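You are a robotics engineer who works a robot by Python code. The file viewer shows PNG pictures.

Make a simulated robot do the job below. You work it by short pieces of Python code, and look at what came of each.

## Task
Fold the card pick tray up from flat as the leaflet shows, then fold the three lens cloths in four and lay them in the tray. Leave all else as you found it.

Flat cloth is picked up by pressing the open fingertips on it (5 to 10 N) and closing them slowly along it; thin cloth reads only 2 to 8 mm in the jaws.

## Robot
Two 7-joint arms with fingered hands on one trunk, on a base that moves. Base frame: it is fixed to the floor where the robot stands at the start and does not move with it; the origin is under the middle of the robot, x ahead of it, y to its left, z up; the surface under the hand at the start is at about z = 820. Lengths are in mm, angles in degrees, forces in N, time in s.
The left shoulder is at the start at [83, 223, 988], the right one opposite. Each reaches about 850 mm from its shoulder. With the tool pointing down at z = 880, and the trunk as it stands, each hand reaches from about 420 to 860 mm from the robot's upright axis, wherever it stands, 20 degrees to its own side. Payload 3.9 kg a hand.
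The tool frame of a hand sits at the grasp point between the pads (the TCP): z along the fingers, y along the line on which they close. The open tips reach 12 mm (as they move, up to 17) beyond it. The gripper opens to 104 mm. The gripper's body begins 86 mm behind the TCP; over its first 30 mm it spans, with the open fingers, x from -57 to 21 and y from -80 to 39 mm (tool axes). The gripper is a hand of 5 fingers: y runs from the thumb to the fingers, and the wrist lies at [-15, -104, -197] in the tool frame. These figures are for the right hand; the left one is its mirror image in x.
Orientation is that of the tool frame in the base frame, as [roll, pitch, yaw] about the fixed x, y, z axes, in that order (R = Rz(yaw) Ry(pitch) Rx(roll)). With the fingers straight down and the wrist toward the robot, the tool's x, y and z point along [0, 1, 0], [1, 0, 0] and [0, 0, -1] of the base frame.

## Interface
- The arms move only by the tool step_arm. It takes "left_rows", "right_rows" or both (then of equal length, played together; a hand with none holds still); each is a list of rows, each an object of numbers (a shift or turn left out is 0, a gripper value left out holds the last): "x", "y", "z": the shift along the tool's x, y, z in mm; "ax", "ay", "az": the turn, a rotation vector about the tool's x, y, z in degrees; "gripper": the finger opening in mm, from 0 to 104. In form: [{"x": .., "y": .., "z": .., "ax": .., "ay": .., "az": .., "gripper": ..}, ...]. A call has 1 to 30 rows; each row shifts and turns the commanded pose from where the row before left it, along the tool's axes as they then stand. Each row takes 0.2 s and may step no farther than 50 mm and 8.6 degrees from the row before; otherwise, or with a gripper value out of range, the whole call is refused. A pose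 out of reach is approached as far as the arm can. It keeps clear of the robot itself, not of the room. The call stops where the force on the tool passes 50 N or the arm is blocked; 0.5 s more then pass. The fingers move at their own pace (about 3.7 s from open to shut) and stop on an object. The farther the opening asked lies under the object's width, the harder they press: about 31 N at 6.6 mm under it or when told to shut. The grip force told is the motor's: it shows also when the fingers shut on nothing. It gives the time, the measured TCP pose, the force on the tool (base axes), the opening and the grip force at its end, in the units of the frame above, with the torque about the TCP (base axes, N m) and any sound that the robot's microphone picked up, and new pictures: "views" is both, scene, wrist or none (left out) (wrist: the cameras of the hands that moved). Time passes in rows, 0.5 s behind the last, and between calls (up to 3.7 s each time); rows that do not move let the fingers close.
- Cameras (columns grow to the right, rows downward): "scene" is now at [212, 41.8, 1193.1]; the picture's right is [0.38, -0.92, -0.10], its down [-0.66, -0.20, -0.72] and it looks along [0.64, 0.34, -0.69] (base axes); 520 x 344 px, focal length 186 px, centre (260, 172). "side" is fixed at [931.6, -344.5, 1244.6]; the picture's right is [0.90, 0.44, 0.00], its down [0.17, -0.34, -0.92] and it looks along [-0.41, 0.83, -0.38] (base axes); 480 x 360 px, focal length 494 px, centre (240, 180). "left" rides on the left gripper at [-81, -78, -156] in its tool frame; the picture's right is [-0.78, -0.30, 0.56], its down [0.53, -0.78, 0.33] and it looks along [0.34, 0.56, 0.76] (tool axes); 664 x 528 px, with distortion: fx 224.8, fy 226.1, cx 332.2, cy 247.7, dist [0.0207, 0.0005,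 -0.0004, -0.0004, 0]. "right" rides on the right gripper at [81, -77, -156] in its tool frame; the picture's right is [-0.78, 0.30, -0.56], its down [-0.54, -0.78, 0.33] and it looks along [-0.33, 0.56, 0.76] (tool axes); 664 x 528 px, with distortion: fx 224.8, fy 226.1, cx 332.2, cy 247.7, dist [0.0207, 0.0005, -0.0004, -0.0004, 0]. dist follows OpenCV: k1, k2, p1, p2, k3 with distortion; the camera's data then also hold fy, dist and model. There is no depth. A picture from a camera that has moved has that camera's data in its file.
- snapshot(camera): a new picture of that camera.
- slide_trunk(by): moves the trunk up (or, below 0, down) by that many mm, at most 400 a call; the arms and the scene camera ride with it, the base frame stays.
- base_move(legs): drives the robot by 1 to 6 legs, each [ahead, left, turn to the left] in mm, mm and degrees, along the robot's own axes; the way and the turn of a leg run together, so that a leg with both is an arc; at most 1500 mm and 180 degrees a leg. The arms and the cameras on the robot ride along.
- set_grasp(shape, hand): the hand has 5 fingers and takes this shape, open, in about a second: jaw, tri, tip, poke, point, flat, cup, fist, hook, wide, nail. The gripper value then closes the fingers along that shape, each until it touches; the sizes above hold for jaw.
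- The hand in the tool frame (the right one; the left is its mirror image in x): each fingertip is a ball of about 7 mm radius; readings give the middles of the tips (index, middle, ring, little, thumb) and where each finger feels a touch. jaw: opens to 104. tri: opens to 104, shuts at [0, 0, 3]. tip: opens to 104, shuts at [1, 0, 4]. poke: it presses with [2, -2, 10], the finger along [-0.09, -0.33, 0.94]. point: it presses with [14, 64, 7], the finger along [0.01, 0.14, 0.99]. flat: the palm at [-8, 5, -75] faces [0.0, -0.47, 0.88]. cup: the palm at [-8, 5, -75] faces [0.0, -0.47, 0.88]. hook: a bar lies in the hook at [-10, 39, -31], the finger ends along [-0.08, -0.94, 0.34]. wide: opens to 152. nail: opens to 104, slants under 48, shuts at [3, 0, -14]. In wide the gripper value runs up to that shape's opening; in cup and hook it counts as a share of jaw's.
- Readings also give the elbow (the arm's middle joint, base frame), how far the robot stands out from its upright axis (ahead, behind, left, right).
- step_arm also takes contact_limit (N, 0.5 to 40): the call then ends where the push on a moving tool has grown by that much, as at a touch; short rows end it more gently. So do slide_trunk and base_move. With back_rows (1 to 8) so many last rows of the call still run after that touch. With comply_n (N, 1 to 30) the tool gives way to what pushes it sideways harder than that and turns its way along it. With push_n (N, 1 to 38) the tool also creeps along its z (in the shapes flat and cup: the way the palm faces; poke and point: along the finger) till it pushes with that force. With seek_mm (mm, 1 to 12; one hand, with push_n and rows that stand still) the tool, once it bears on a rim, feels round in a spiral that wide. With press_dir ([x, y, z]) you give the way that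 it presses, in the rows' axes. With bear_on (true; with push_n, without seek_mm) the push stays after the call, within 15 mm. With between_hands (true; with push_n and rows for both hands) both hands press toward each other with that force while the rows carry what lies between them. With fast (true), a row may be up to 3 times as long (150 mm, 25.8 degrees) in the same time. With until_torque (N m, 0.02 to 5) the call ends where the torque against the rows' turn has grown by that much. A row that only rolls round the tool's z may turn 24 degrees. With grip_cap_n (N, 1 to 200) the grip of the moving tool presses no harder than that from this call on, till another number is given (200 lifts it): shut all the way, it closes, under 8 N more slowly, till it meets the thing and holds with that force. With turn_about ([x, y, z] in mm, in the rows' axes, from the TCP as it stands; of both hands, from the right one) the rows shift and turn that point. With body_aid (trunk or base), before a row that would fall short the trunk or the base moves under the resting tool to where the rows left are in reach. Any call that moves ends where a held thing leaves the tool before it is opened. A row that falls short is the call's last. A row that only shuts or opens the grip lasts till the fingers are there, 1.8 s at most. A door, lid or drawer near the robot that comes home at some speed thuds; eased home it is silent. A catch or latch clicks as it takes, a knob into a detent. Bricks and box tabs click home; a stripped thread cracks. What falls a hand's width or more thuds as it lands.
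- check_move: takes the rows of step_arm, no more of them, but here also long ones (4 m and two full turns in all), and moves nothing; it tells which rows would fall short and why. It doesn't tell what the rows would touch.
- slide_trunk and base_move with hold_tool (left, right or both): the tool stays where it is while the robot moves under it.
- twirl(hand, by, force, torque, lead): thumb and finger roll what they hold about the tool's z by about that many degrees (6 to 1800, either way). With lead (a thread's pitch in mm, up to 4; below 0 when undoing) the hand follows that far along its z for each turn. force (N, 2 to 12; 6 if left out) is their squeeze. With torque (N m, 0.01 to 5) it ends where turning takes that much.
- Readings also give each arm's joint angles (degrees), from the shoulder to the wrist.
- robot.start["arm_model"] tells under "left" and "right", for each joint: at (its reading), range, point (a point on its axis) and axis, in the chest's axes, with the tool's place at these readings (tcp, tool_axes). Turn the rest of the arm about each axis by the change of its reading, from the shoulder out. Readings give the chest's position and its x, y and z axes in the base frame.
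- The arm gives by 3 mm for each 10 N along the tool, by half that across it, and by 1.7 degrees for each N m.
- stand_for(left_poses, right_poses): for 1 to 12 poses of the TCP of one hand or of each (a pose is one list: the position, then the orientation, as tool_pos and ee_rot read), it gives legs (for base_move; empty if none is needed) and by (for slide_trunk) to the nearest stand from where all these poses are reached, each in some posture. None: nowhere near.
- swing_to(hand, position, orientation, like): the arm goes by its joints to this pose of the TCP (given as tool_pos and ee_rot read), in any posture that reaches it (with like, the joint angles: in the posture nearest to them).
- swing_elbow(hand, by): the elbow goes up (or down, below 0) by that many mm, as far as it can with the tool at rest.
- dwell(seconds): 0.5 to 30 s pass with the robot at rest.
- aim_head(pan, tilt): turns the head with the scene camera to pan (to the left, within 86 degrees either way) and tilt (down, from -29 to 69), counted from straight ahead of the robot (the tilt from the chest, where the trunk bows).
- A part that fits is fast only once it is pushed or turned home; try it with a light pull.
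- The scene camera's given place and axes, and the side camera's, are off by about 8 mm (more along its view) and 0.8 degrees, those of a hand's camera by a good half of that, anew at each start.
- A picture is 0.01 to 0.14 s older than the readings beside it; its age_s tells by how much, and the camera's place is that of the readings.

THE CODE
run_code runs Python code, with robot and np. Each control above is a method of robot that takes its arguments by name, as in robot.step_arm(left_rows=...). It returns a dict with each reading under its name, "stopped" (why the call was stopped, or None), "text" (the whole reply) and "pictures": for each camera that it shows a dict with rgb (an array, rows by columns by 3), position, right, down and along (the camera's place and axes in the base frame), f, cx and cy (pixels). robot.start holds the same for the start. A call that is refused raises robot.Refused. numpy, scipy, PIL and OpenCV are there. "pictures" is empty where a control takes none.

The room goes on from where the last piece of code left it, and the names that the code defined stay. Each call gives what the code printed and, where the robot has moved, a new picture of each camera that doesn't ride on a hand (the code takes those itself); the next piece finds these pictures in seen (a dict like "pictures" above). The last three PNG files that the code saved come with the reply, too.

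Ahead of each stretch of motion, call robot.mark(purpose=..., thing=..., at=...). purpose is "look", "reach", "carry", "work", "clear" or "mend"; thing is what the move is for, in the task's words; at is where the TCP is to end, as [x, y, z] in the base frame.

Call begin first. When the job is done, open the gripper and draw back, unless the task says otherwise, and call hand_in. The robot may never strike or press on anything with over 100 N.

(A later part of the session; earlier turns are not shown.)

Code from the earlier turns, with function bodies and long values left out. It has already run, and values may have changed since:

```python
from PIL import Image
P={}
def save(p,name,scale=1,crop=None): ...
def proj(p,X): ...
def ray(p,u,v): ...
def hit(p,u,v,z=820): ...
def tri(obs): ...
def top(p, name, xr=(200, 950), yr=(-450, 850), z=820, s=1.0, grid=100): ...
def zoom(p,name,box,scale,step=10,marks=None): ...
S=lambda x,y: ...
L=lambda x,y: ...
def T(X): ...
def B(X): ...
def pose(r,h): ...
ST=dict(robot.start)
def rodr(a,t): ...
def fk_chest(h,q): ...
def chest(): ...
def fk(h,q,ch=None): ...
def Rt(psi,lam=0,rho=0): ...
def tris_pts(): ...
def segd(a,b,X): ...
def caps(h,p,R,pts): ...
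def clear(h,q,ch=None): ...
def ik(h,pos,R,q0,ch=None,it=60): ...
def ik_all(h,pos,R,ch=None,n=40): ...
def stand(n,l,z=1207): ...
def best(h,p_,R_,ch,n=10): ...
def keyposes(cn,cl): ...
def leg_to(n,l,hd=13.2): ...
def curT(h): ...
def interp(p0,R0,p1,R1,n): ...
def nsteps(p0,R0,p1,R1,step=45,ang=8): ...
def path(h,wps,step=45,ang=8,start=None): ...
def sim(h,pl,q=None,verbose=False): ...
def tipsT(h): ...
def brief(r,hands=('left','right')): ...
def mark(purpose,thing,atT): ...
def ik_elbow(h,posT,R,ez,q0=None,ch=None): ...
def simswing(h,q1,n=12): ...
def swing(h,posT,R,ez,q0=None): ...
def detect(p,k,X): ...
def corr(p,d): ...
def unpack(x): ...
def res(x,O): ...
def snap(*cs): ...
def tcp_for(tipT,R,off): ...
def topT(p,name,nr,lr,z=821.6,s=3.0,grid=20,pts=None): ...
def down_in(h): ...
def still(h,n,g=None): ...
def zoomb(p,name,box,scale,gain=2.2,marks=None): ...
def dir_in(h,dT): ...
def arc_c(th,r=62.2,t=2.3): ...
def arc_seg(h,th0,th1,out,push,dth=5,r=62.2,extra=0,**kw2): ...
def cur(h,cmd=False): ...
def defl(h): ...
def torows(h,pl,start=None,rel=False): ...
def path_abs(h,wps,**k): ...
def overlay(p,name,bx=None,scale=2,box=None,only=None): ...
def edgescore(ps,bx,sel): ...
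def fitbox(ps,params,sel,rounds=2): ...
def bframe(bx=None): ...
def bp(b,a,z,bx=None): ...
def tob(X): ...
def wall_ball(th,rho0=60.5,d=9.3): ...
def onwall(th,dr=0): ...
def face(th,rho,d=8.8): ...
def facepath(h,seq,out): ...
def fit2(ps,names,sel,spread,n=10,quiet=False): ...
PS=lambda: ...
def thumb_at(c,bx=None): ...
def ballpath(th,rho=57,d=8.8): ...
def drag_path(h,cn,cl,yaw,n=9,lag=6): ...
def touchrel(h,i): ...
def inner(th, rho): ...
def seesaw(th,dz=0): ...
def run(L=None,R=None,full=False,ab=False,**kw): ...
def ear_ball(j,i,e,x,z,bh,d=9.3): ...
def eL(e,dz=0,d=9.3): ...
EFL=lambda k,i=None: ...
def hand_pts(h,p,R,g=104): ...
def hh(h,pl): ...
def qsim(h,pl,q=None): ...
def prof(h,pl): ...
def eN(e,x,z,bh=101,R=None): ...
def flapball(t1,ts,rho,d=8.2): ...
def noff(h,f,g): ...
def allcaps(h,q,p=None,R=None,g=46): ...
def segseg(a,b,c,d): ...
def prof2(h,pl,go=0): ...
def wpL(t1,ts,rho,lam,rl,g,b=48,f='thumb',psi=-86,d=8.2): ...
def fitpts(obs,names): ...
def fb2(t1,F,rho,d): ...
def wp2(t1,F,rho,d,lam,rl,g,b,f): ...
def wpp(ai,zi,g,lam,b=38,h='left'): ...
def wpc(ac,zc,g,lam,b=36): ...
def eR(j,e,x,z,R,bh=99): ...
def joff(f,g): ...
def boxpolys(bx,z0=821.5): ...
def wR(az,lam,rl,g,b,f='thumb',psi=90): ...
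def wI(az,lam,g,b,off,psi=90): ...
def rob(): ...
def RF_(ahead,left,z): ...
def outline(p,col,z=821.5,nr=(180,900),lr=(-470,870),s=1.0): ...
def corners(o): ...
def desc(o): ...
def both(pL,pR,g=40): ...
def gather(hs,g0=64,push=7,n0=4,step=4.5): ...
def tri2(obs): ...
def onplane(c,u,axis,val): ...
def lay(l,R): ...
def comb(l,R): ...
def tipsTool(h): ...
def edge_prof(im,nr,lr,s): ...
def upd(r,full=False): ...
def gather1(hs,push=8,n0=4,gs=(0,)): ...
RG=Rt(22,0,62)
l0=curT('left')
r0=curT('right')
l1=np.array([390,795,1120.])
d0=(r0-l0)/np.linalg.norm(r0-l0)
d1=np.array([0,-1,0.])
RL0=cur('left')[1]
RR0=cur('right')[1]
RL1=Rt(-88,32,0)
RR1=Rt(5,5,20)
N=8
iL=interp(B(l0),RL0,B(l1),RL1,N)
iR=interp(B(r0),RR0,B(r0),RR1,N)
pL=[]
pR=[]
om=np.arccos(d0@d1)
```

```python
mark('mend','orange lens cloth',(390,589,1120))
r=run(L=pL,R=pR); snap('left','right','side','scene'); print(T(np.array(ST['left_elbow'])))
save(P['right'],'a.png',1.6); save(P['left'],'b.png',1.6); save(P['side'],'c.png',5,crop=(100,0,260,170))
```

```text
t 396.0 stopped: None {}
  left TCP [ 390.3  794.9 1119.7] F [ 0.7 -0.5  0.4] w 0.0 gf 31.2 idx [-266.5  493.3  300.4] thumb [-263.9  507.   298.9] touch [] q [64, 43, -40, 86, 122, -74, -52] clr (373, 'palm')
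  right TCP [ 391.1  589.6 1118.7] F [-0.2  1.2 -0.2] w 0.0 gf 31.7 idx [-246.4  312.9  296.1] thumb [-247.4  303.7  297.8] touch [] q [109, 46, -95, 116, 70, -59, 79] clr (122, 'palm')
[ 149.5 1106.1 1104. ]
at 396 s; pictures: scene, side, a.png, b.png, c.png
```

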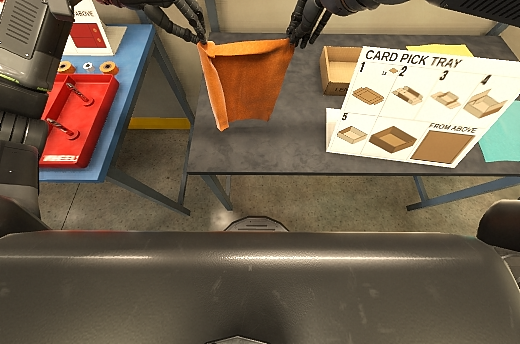

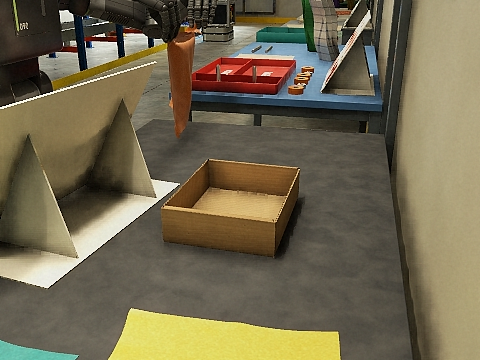

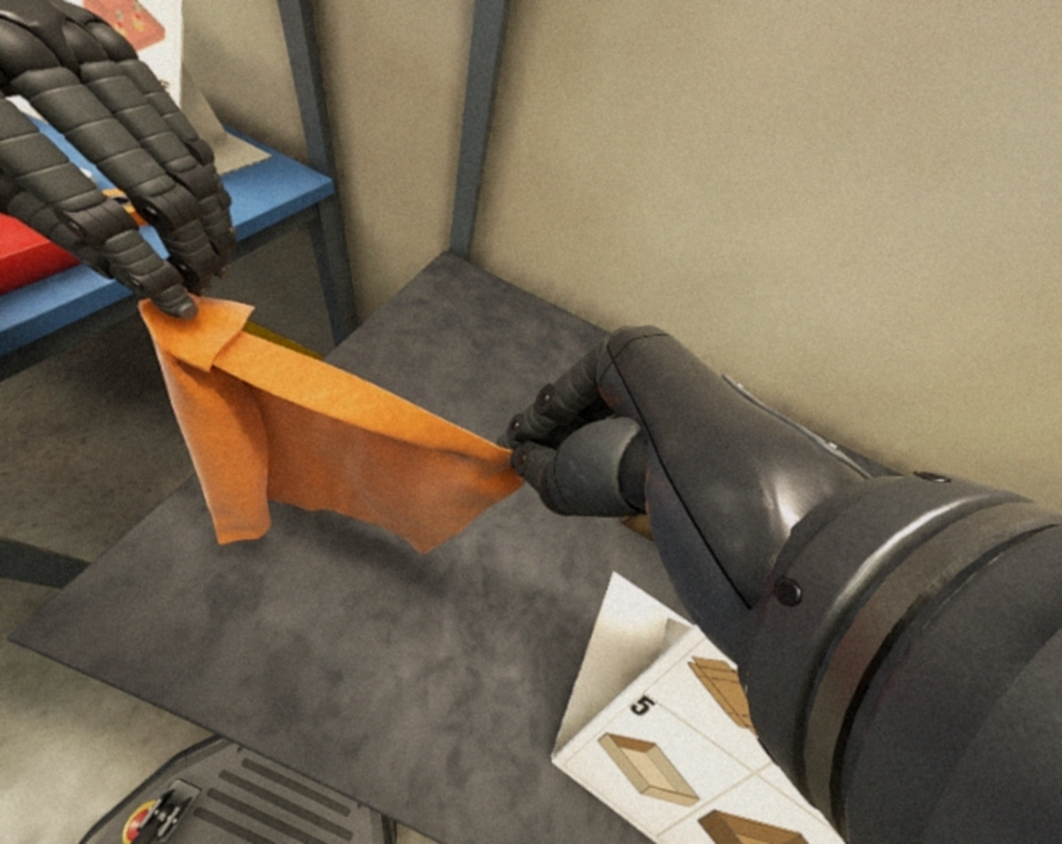

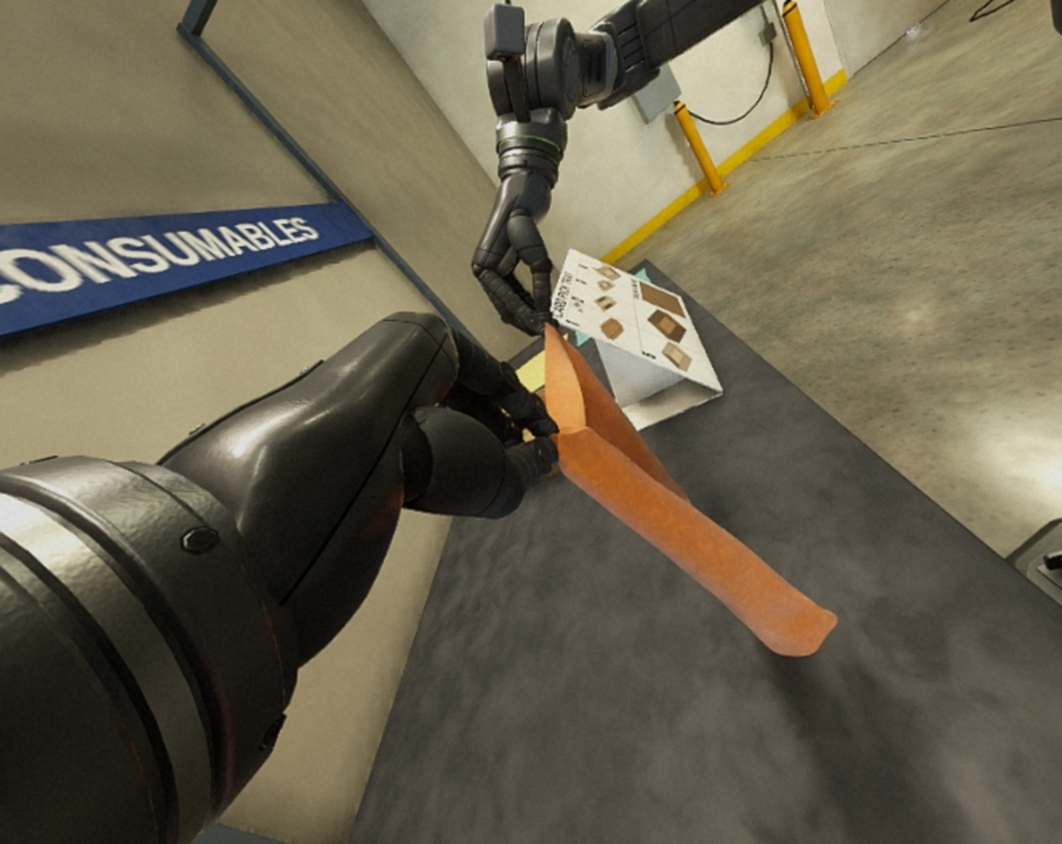

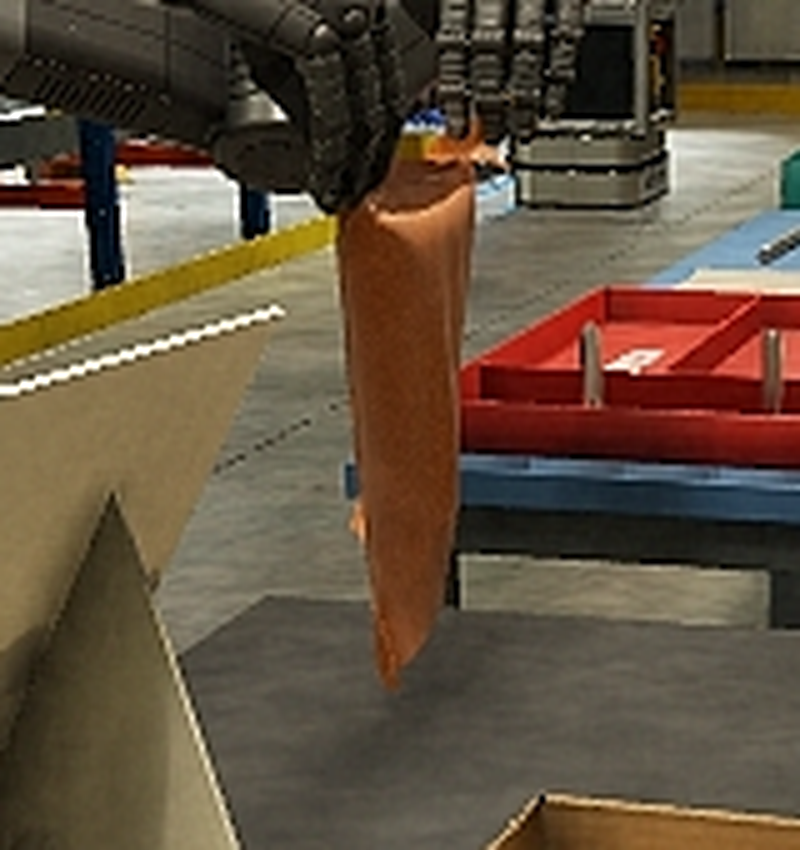

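```python
def swingline(hA,pA1,RA1,d1,RB1,N,dist):
    hB='right' if hA=='left' else 'left'
    a0=curT(hA); b0=curT(hB); d0=(b0-a0)/np.linalg.norm(b0-a0); d1=np.array(d1,float); d1/=np.linalg.norm(d1); D0=np.linalg.norm(b0-a0)
    iA=interp(B(a0),cur(hA)[1],B(pA1),RA1,N); iB=interp(B(b0),cur(hB)[1],B(b0),RB1,N); pA=[];pB=[]; om=np.arccos(np.clip(d0@d1,-1,1))+1e-6
    for k in range(N):
        t=(k+1)/N; d=(np.sin((1-t)*om)*d0+np.sin(t*om)*d1)/np.sin(om)
        pA.append((iA[k][0],iA[k][1],0)); pB.append((iA[k][0]+B(d*(D0+(dist-D0)*t)),iB[k][1],0))
    return pA,pB
pR,pL=swingline('right',(375,650,1205),Rt(5,15,3),(0,0.42,-0.9),Rt(-75,32,-10),7,200)
pL+=path('left',[(None,None,22),(None,None,34),((362,790,1020),Rt(-50,20,-35),36),((350,830,1000),Rt(-20,0,-60),36)],start=pL[-1][:2])
prof('left',pL); prof('right',pR); both(pL,pR,30)
print(robot.check_move(left_rows=torows('left',pL),right_rows=torows('right',pR)+[{'x':0}]*(len(pL)-len(pR)))['text'][:200])
```

```text
374p 372p 365p 355p 340p 323p 303p 303p 303p 318p 333p 348p 363p 373p 383p 393p 402p 412p 421p [43, 62, -49, 101, 123, -44, 9]
140p 158p 176p 194p 212p 229p 247p [123, 28, -94, 113, 69, -79, 85]
hands (120, 'idx-thb')
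every row is in reach
left fingertips at the last pose, as now bent (base frame): [[163.0, 879.0, 1004.0], [155.0, 891.0, 989.0], [154.0, 902.0, 976.0], [159.0, 919.0, 970.0], [152.0, 886.0, 1003.0]]
at 399 s; pictures: scene, side
```

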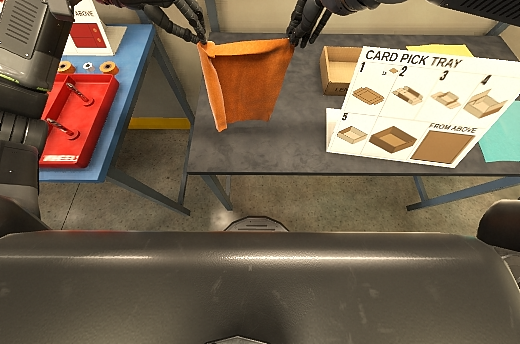

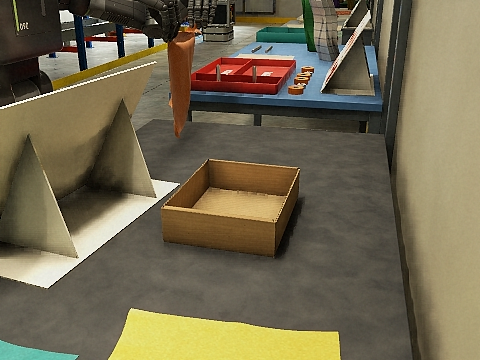

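```python
mark('mend','orange lens cloth',(350,830,1000))
r=run(L=pL,R=pR); snap('left','right','side','scene')
save(P['right'],'a.png',1.6); save(P['left'],'b.png',1.6); save(P['side'],'c.png',5,crop=(110,0,270,170))
```

```text
t 405.5 stopped: None {}
  left TCP [350.  830.5 999.9] F [0.2 1.7 0.6] w 35.6 gf 0.1 idx [-281.8  528.5  181.7] thumb [-327.7  546.8  176.8] touch [] q [44, 62, -50, 101, 124, -43, 9] clr (422, 'palm')
  right TCP [ 374.6  651.2 1207.2] F [-0.1 -0.3 -0.2] w 0.0 gf 30.7 idx [-264.7  373.   383. ] thumb [-265.9  363.8  387. ] touch [] q [123, 28, -94, 112, 69, -78, 85] clr (249, 'palm')
at 406 s; pictures: scene, side, a.png, b.png, c.png
```

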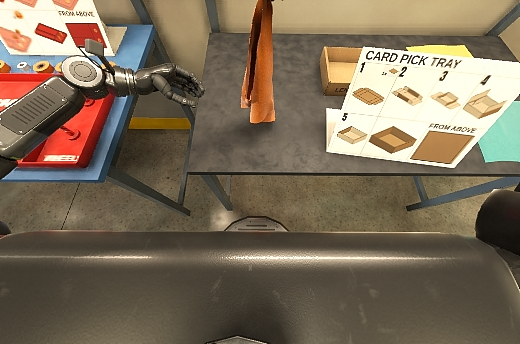

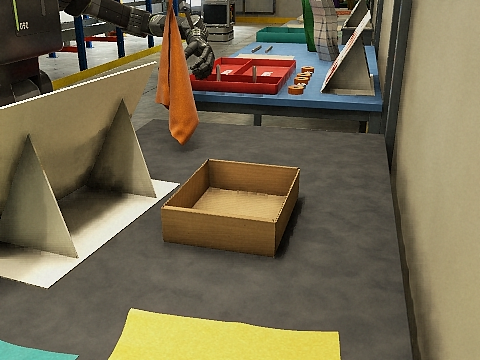

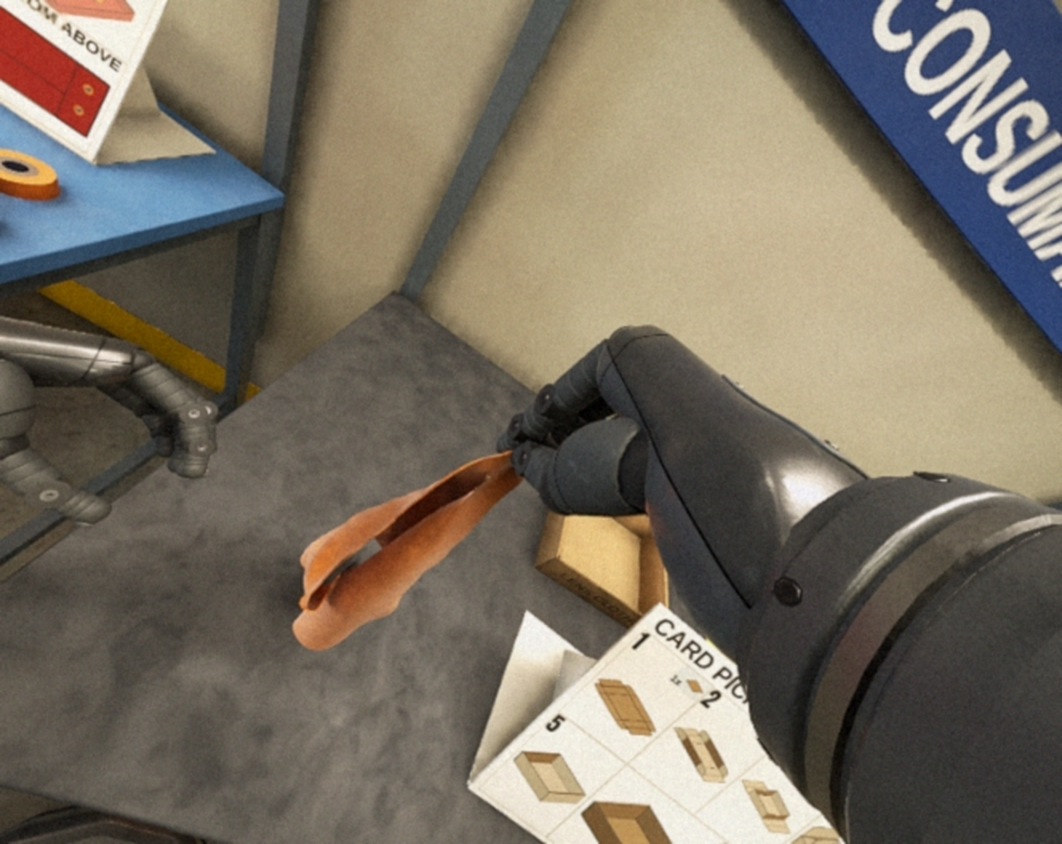

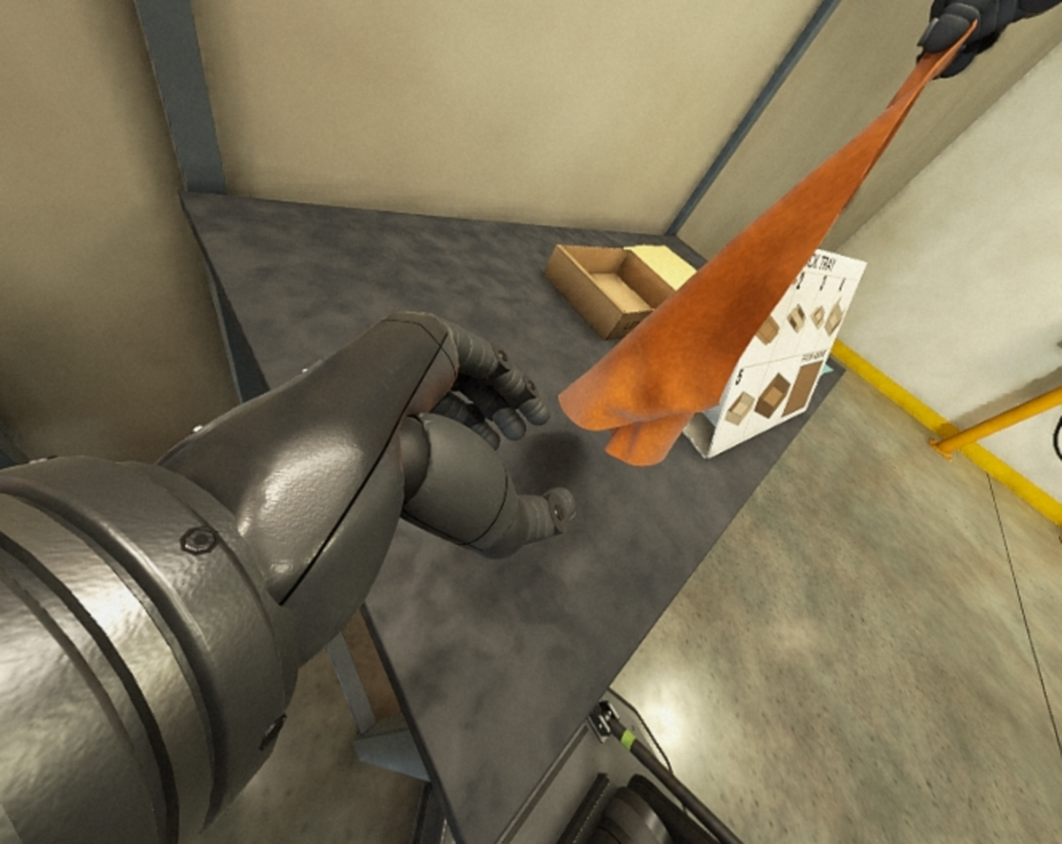

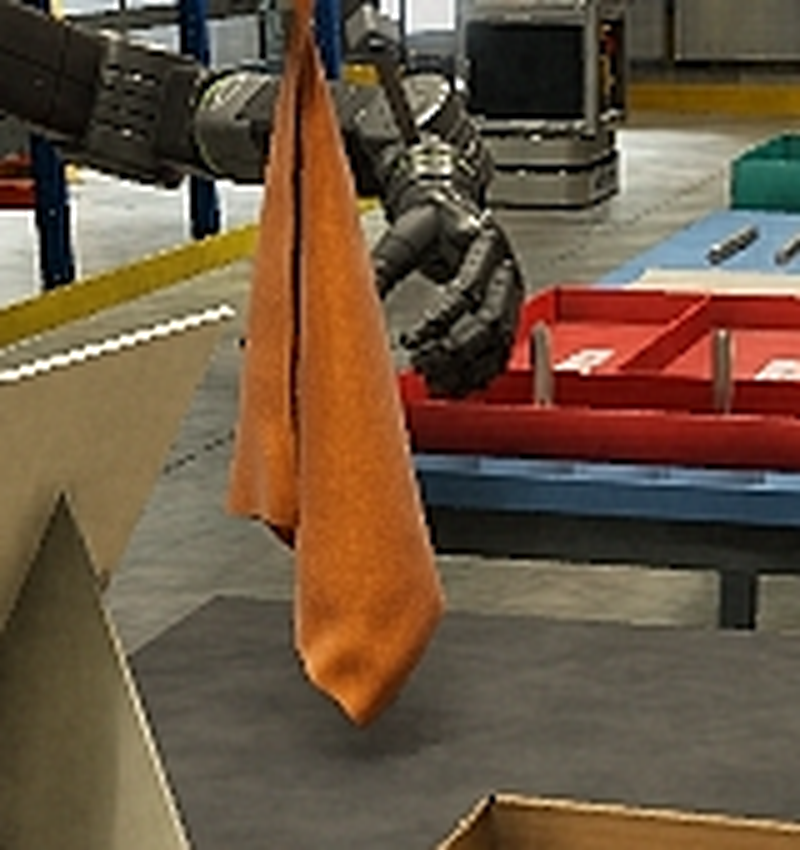

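```python
snap('left','right','side','scene')
def zoom(p,name,crop,sc,gam=0.8):
    im=np.array(Image.fromarray(p['rgb']).crop(crop).resize((int((crop[2]-crop[0])*sc),int((crop[3]-crop[1])*sc)),Image.LANCZOS)).astype(float)
    Image.fromarray(np.clip(255*(im/255)**gam,0,255).astype(np.uint8)).save(name)
zoom(P['right'],'a.png',(160,260,340,420),7,0.7); zoom(P['left'],'b.png',(320,140,520,320),6,0.7); zoom(P['scene'],'c.png',(215,0,305,135),8,0.7)
```

```text
at 406 s; pictures: a.png, b.png, c.png
```

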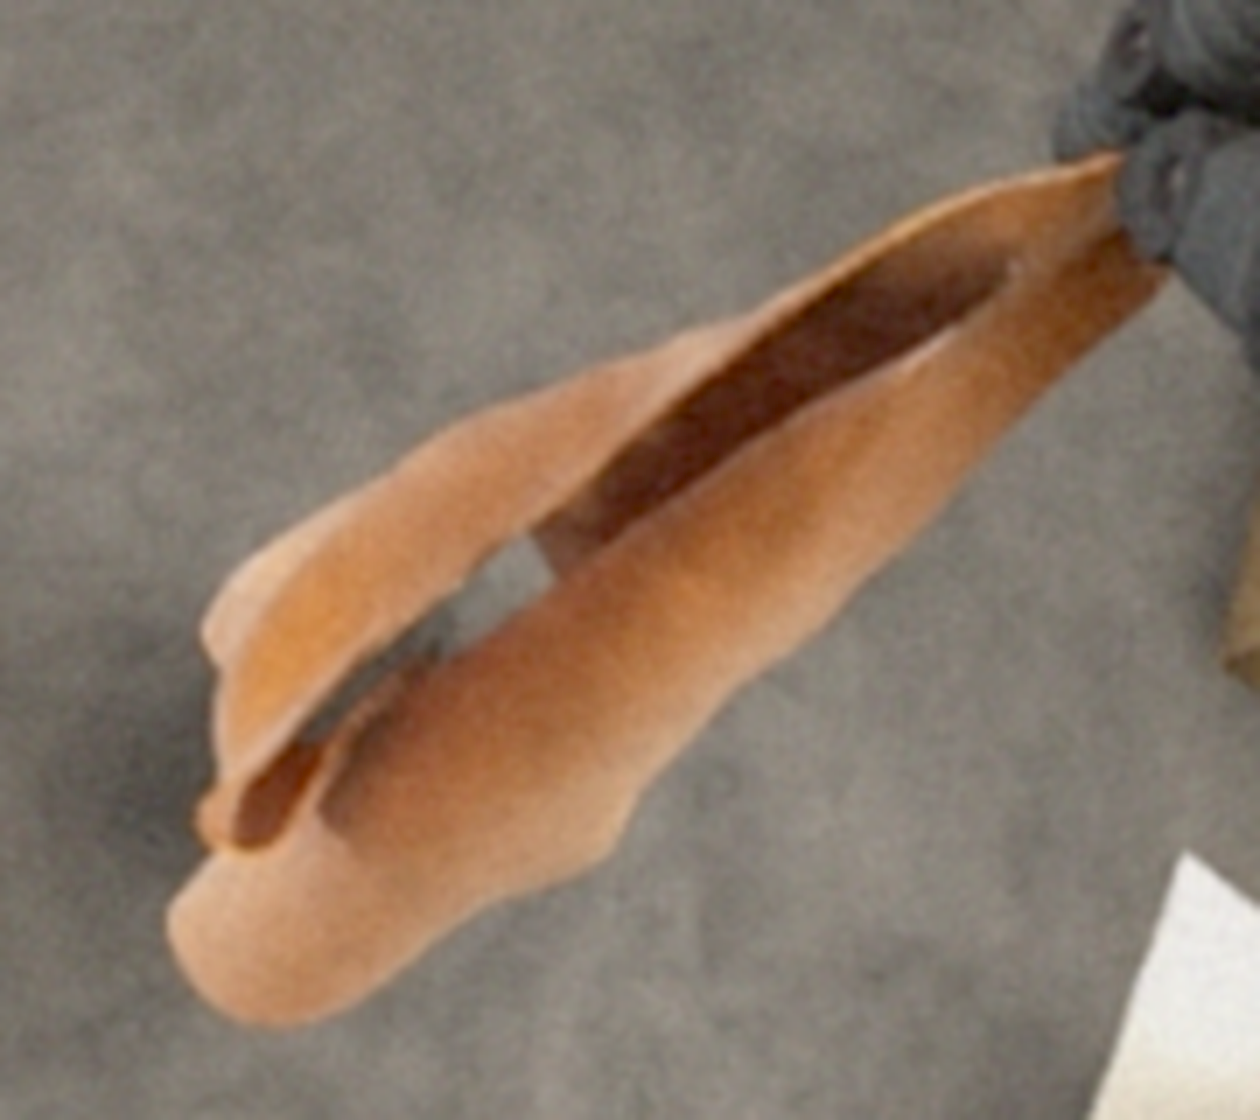

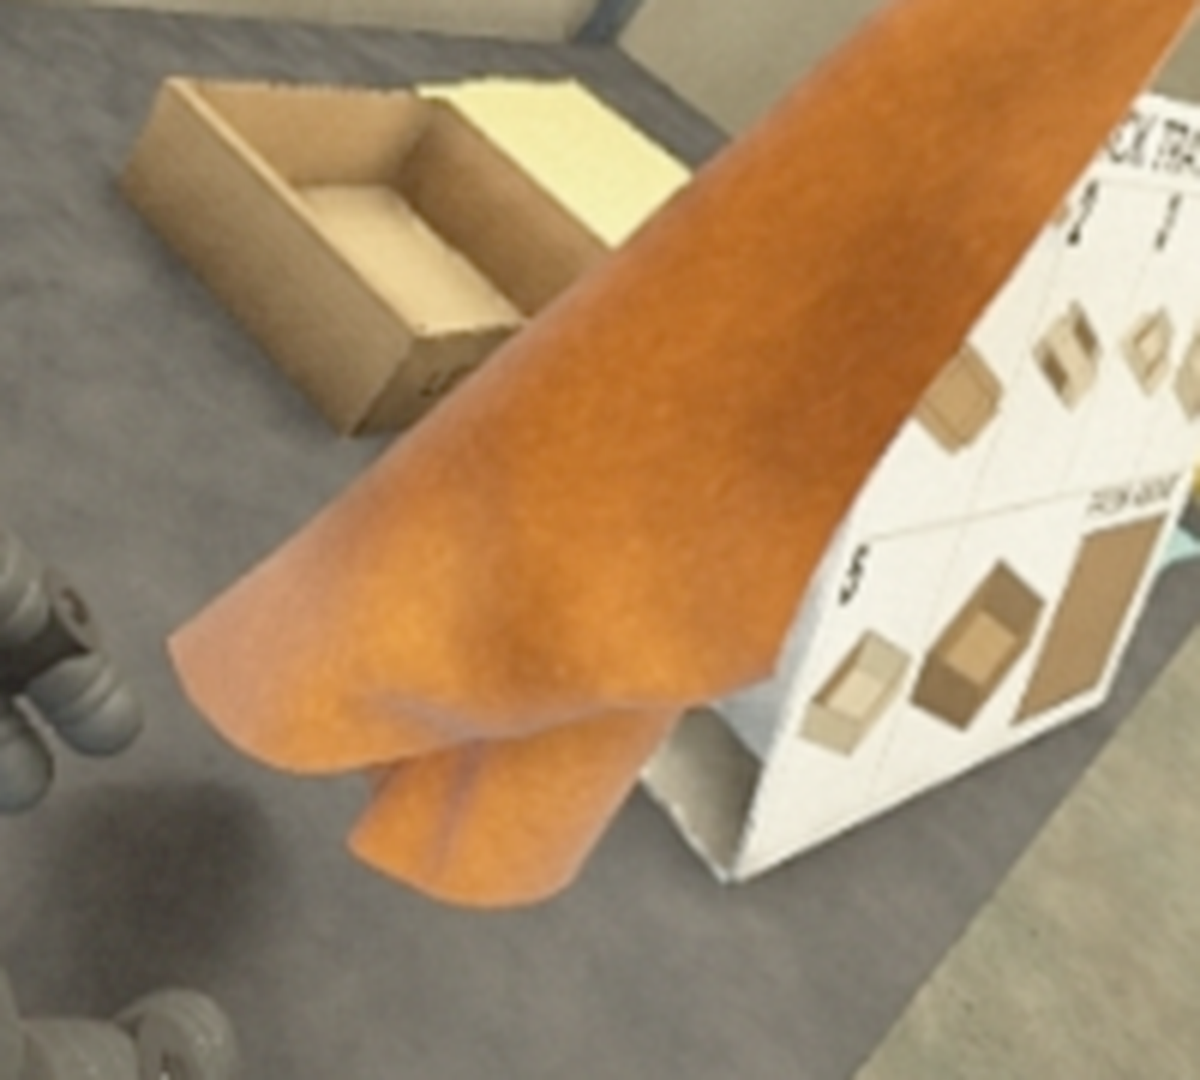

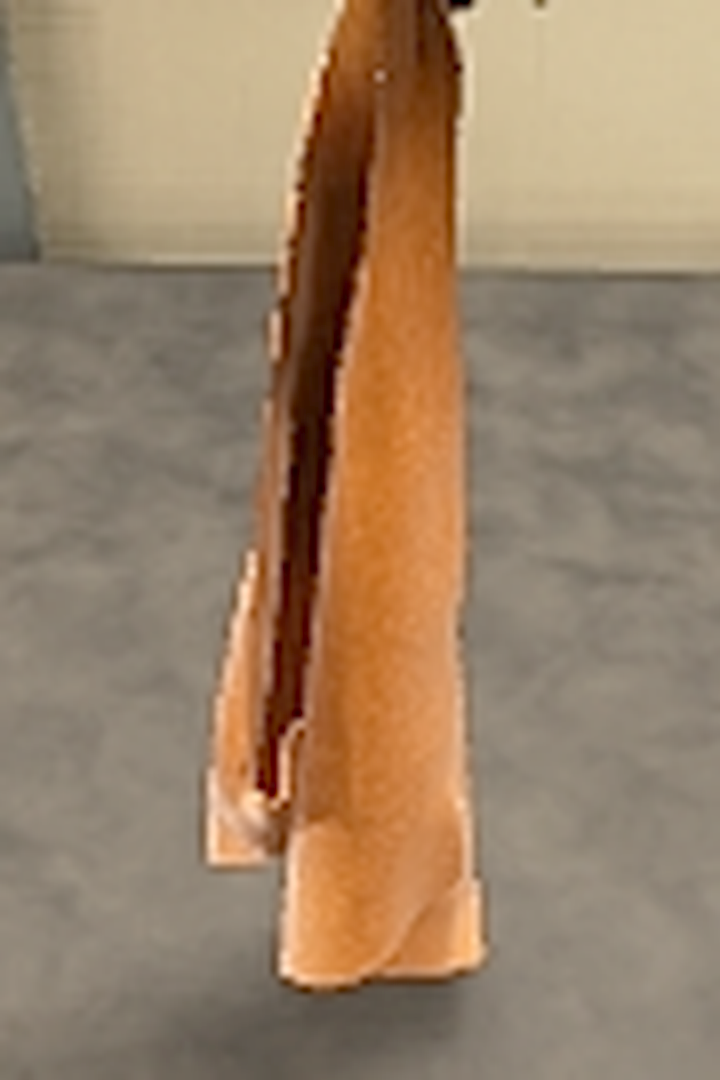

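```python
print('TL',tri2([('left',(320+775/6,140+680/6)),('right',(160+235/7,260+845/7))]))
print('TR',tri2([('left',(320+348/6,140+848/6)),('side',(110+362/5-3,725/5-3))]))
for psi,lam,rho in[(-45,15,3),(-45,15,15),(-60,10,10),(-35,15,20)]:
    pR=path('right',[((385,650,1205),Rt(psi,lam,rho),0)])
    print(psi,lam,rho,end=' '); q=prof('right',pR); print('  ',robot.check_move(right_rows=torows('right',pR))['text'][:200].split('\n')[0],np.round(T(fk('right',q)[2][3])))
for psi,lam,rho in[(30,0,-60),(45,0,-60),(45,10,-50)]:
    pL=path('left',[((305,740,1000),Rt(psi,lam,rho),30),((335,705,985),Rt(psi,lam,rho),30)])
    print(psi,lam,rho,end=' '); q=prof('left',pL); print('  ',robot.check_move(left_rows=torows('left',pL))['text'][:200].split('\n')[0],np.round(T(fk('left',q)[2][3])))
```

```text
TL (array([ 317.8,  687.8, 1021. ]), [1.0, 1.0])
TR (array([378. , 617.8, 843.1]), [16.0, 16.0])
-45 15 3 250p 251p 252p 253p 254p 255p 256p [127, 4, -102, 90, 81, -109, 120]
   every row is in reach [ 188.  444. 1396.]
-45 15 15 248p 247p 247p 246p 246p 247p 247p [125, 10, -98, 100, 73, -106, 130]
   every row is in reach [ 193.  408. 1384.]
-60 10 10 249p 249p 249p 249p 249p 250p 251p 252p 253p [128, 2, -103, 85, 87, -111, 133]
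   every row is in reach [ 186.  452. 1398.]
-35 15 20 246p 244p 241p 240p 238p [123, 18, -96, 109, 66, -98, 126]
   every row is in reach [ 191.  365. 1372.]
30 0 -60 412p 403p 392p 381p 369p 357p 345p 324p 303p [24, 33, -50, 134, -5, -69, 118]
   every row is in reach [  42. 1061.  952.]
45 0 -60 415p 408p 400p 392p 383p 373p 362p 351p 340p 318p 297p [22, 23, -54, 133, -22, -86, 123]
   every row is in reach [  43. 1004.  923.]
45 10 -50 415p 407p 399p 390p 380p 370p 359p 347p 335p 313p 292p [32, 21, -62, 132, -24, -98, 116]
   every row is in reach [ 86. 996. 942.]
at 406 s; pictures: scene, side
```

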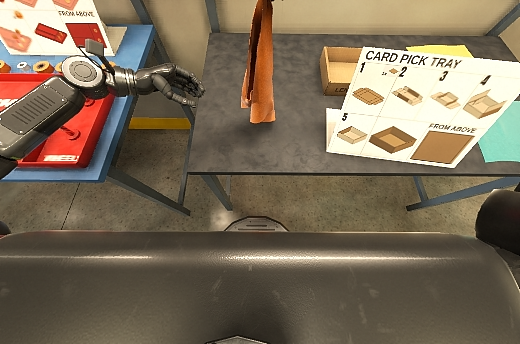

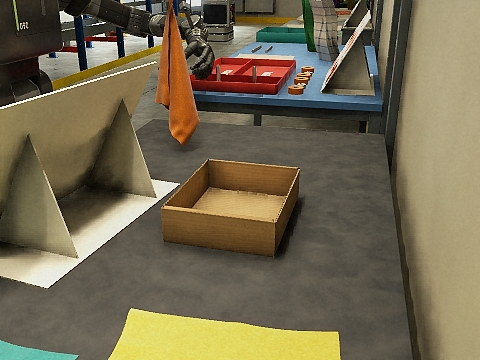

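```python
for nm,a,b in[('A',('right',(160+610/7,260+850/7)),('side',(110+443/5-3,605/5-3))),('B',('right',(160+610/7,260+850/7)),('side',(110+362/5-3,725/5-3))),('C',('right',(160+610/7,260+850/7)),('scene',(215+485/8,965/8))),('D',('side',(110+362/5-3,725/5-3)),('scene',(215+485/8,965/8))),('E',('left',(320+168/6,140+640/6)),('right',(160+205/7,260+630/7))),('F',('side',(110+297/5-3,650/5-3)),('right',(160+270/7,260+1020/7)))]:
    q,e=tri2([a,b]); print(nm,q,e,round(np.linalg.norm(q-curT('right'))))
zoom(P['side'],'a.png',(145,0,215,150),7,0.7)
```

```text
A [406.4 615.4 900.9] [34.4, 34.4] 310
B [395.1 595.1 847.9] [7.8, 7.8] 364
C [385.7 599.2 848.9] [6.6, 6.6] 362
D [394.1 606.9 842.5] [5.4, 5.4] 368
E [388.7 716.1 933.7] [20.9, 20.9] 281
F [335.3 654.4 866.6] [10.6, 10.6] 343
at 406 s; pictures: a.png
```

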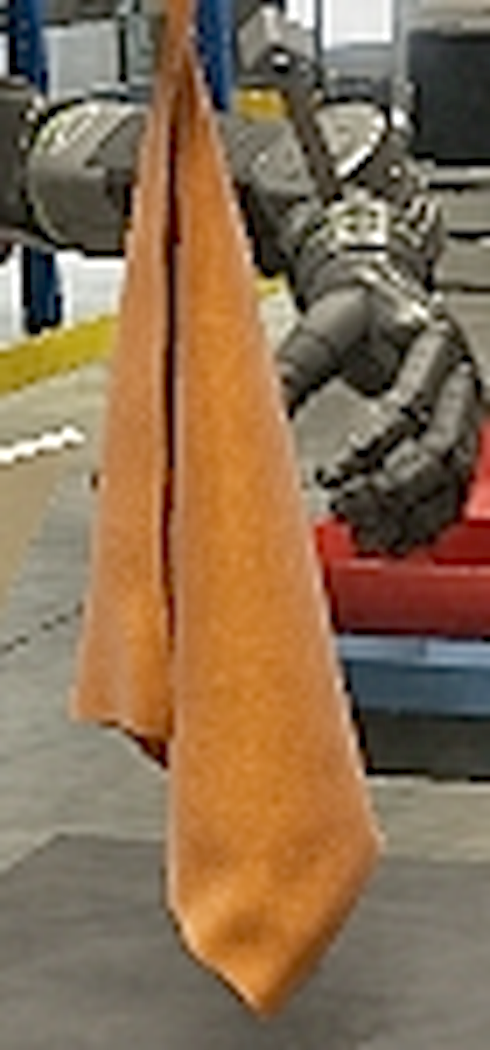

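```python
pL=path('left',[((325,790,1050),Rt(12,0,-60),30),((325,752,1085),Rt(42,0,-62),30)])
pR=path('right',[((385,650,1205),Rt(-42,15,8),0,len(pL))])
prof('left',pL); prof('right',pR); both(pL,pR,30)
mark('mend','orange lens cloth',(325,752,1085))
r=run(L=pL,R=pR); robot.dwell(seconds=0.8); snap('left','right','side','scene')
zoom(P['right'],'a.png',(100,180,380,440),4.5,0.7); zoom(P['left'],'b.png',(280,0,664,440),2.5,0.7); zoom(P['scene'],'c.png',(170,0,305,135),7,0.7)
```

```text
417p 411p 405p 399p 392p 385p!5 377p!21 364p!23 [46, 38, -55, 143, 3, -96, 133]
249p 249p 249p 249p 250p 250p 251p 252p [126, 8, -99, 96, 76, -107, 122]
hands (66, 'cam-wrist')
t 407.9 stopped: None {'left hand out of reach, approached as far as the arm can': 'row 7 (row 7: joint 4 at its end (1 is at the shoulder); short by 12.0 mm and 7.0 degrees)'}
  left TCP [ 325.5  769.1 1068.1] F [ 0.1  2.2 -0.3] w 30.9 gf 0.1 idx [-303.1  485.5  250.7] thumb [-343.3  465.1  245.3] touch [] q [40, 54, -48, 144, 17, -68, 127] clr (382, 'palm')
  right TCP [ 383.6  650.  1204.6] F [-0.  -0.1 -0.3] w 0.0 gf 31.1 idx [-250.8  366.6  381.1] thumb [-257.8  360.1  384.4] touch [] q [126, 10, -99, 100, 75, -103, 119] clr (251, 'palm')
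at 409 s; pictures: scene, side, a.png, b.png, c.png
```

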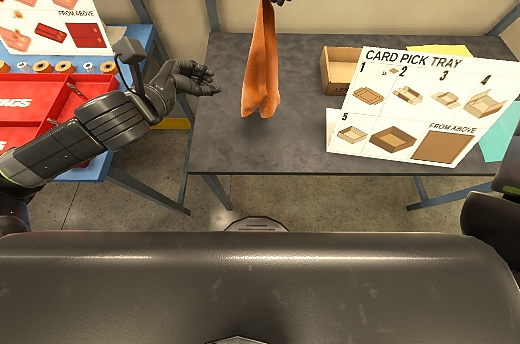

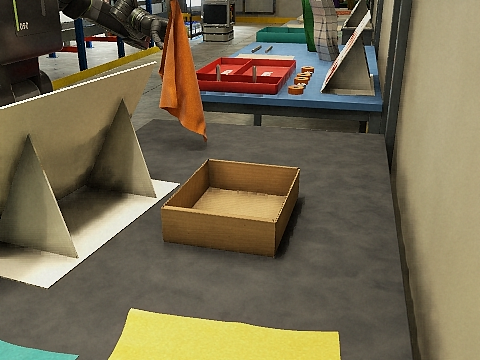

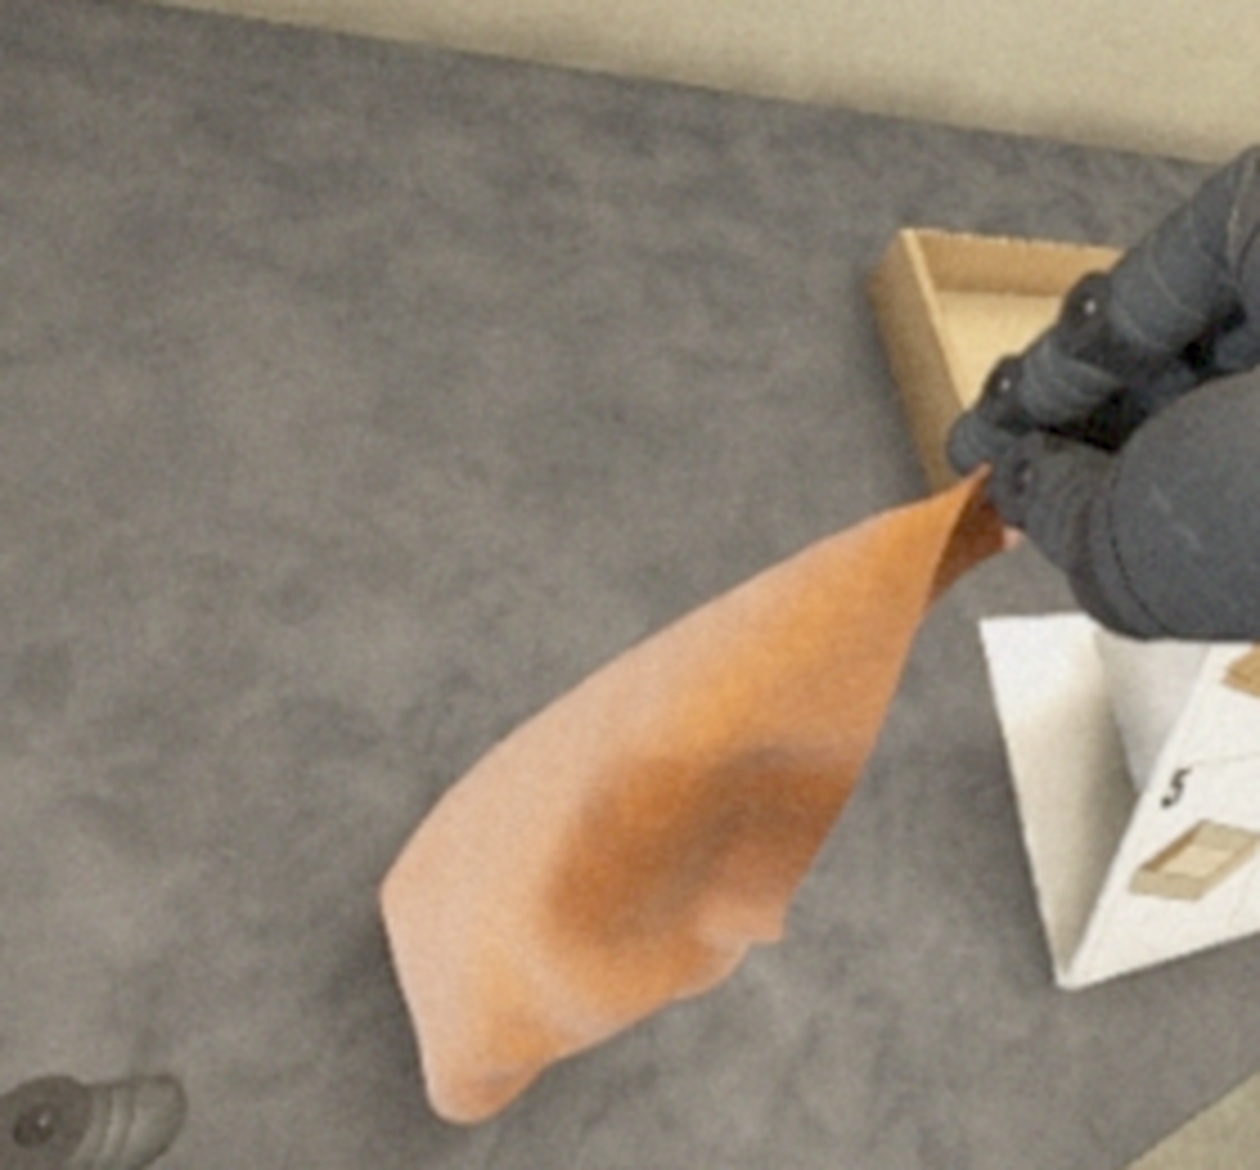

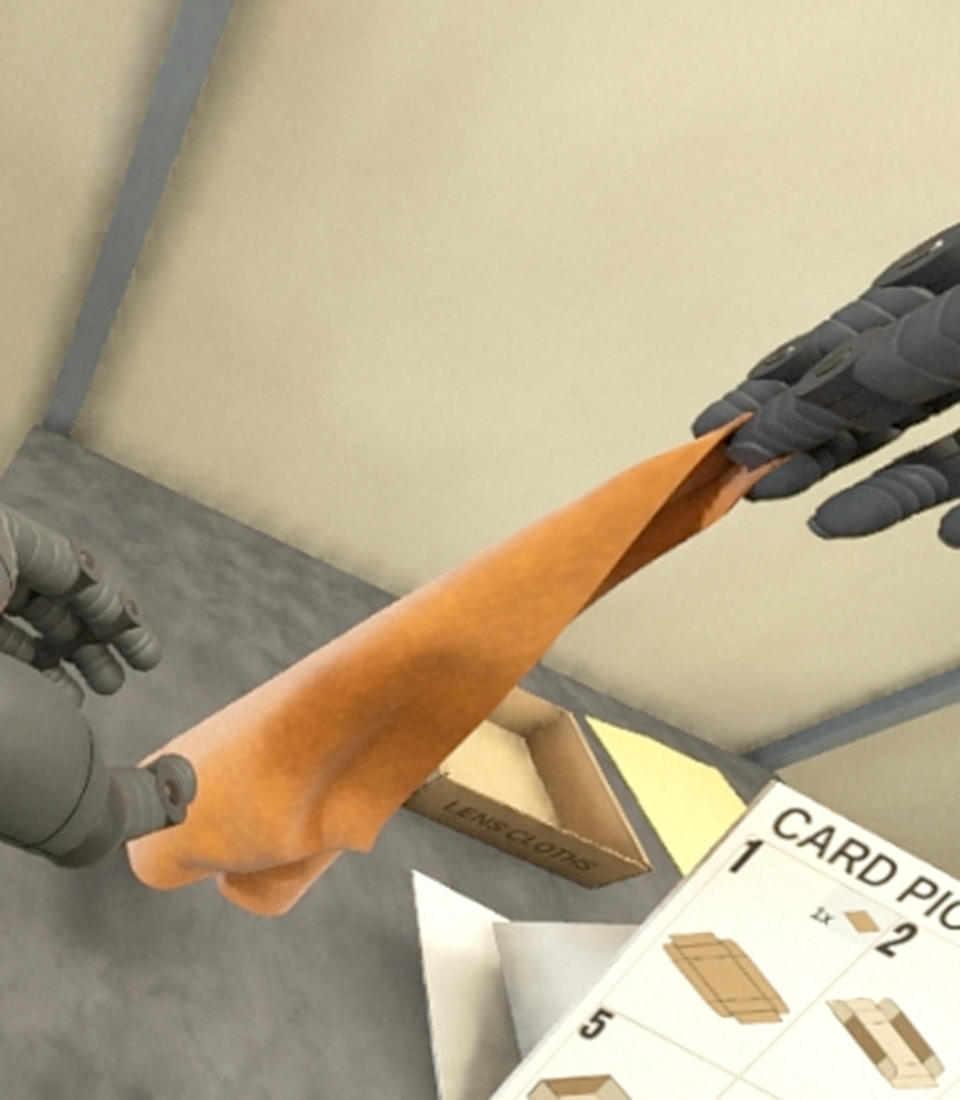

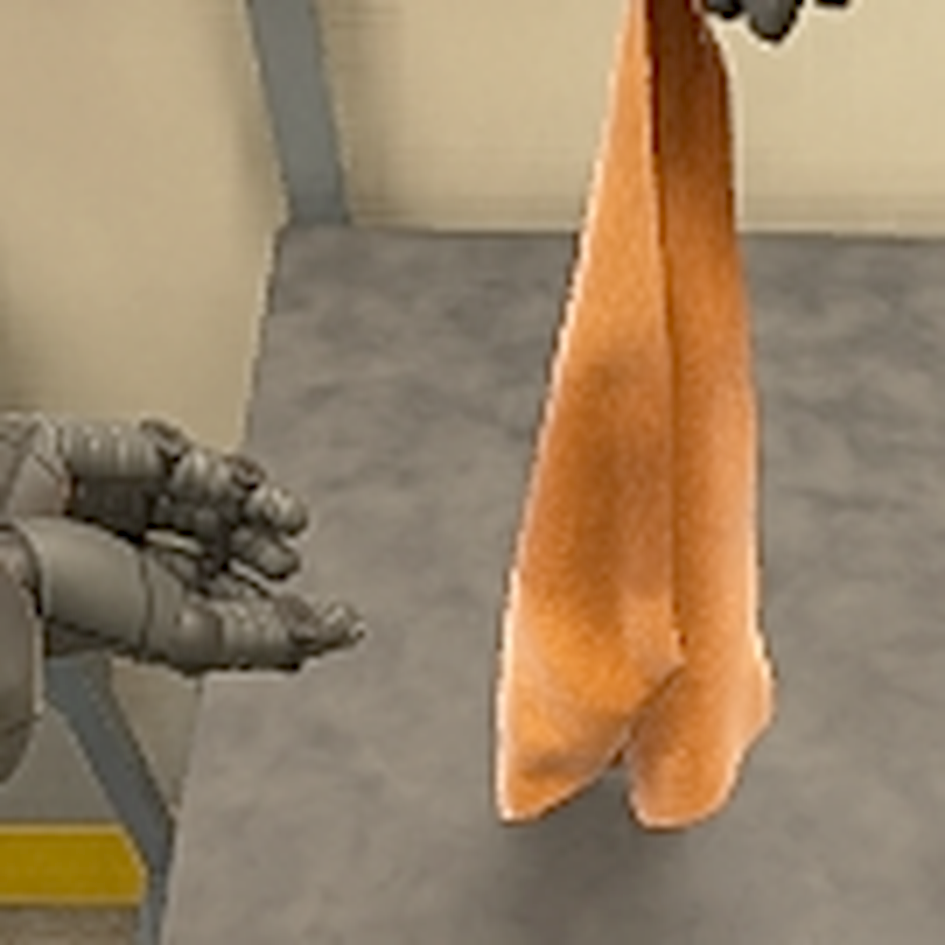

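```python
q,e=tri2([('left',(280+370/2.5-.5,850/2.5-.5)),('right',(100+783/4.5-.5,180+940/4.5-.5))]); print(q,e,np.linalg.norm(q-curT('right')))
q,e=tri2([('left',(280+370/2.5-.5,850/2.5-.5)),('scene',(170+682/7-.5,660/7-.5))]); print(q,e)
robot.dwell(seconds=1.0); snap('left','right','side','scene')
zoom(P['right'],'a.png',(100,180,380,440),4.5,0.7); zoom(P['side'],'b.png',(135,0,225,150),7,0.7); zoom(P['scene'],'c.png',(170,0,305,135),7,0.7)
```

```text
[ 337.5  640.6 1025.7] [0.1, 0.1] 184.9831884253268
[ 331.1  647.2 1028.8] [3.8, 3.8]
at 412 s; pictures: scene, side, a.png, b.png, c.png
```

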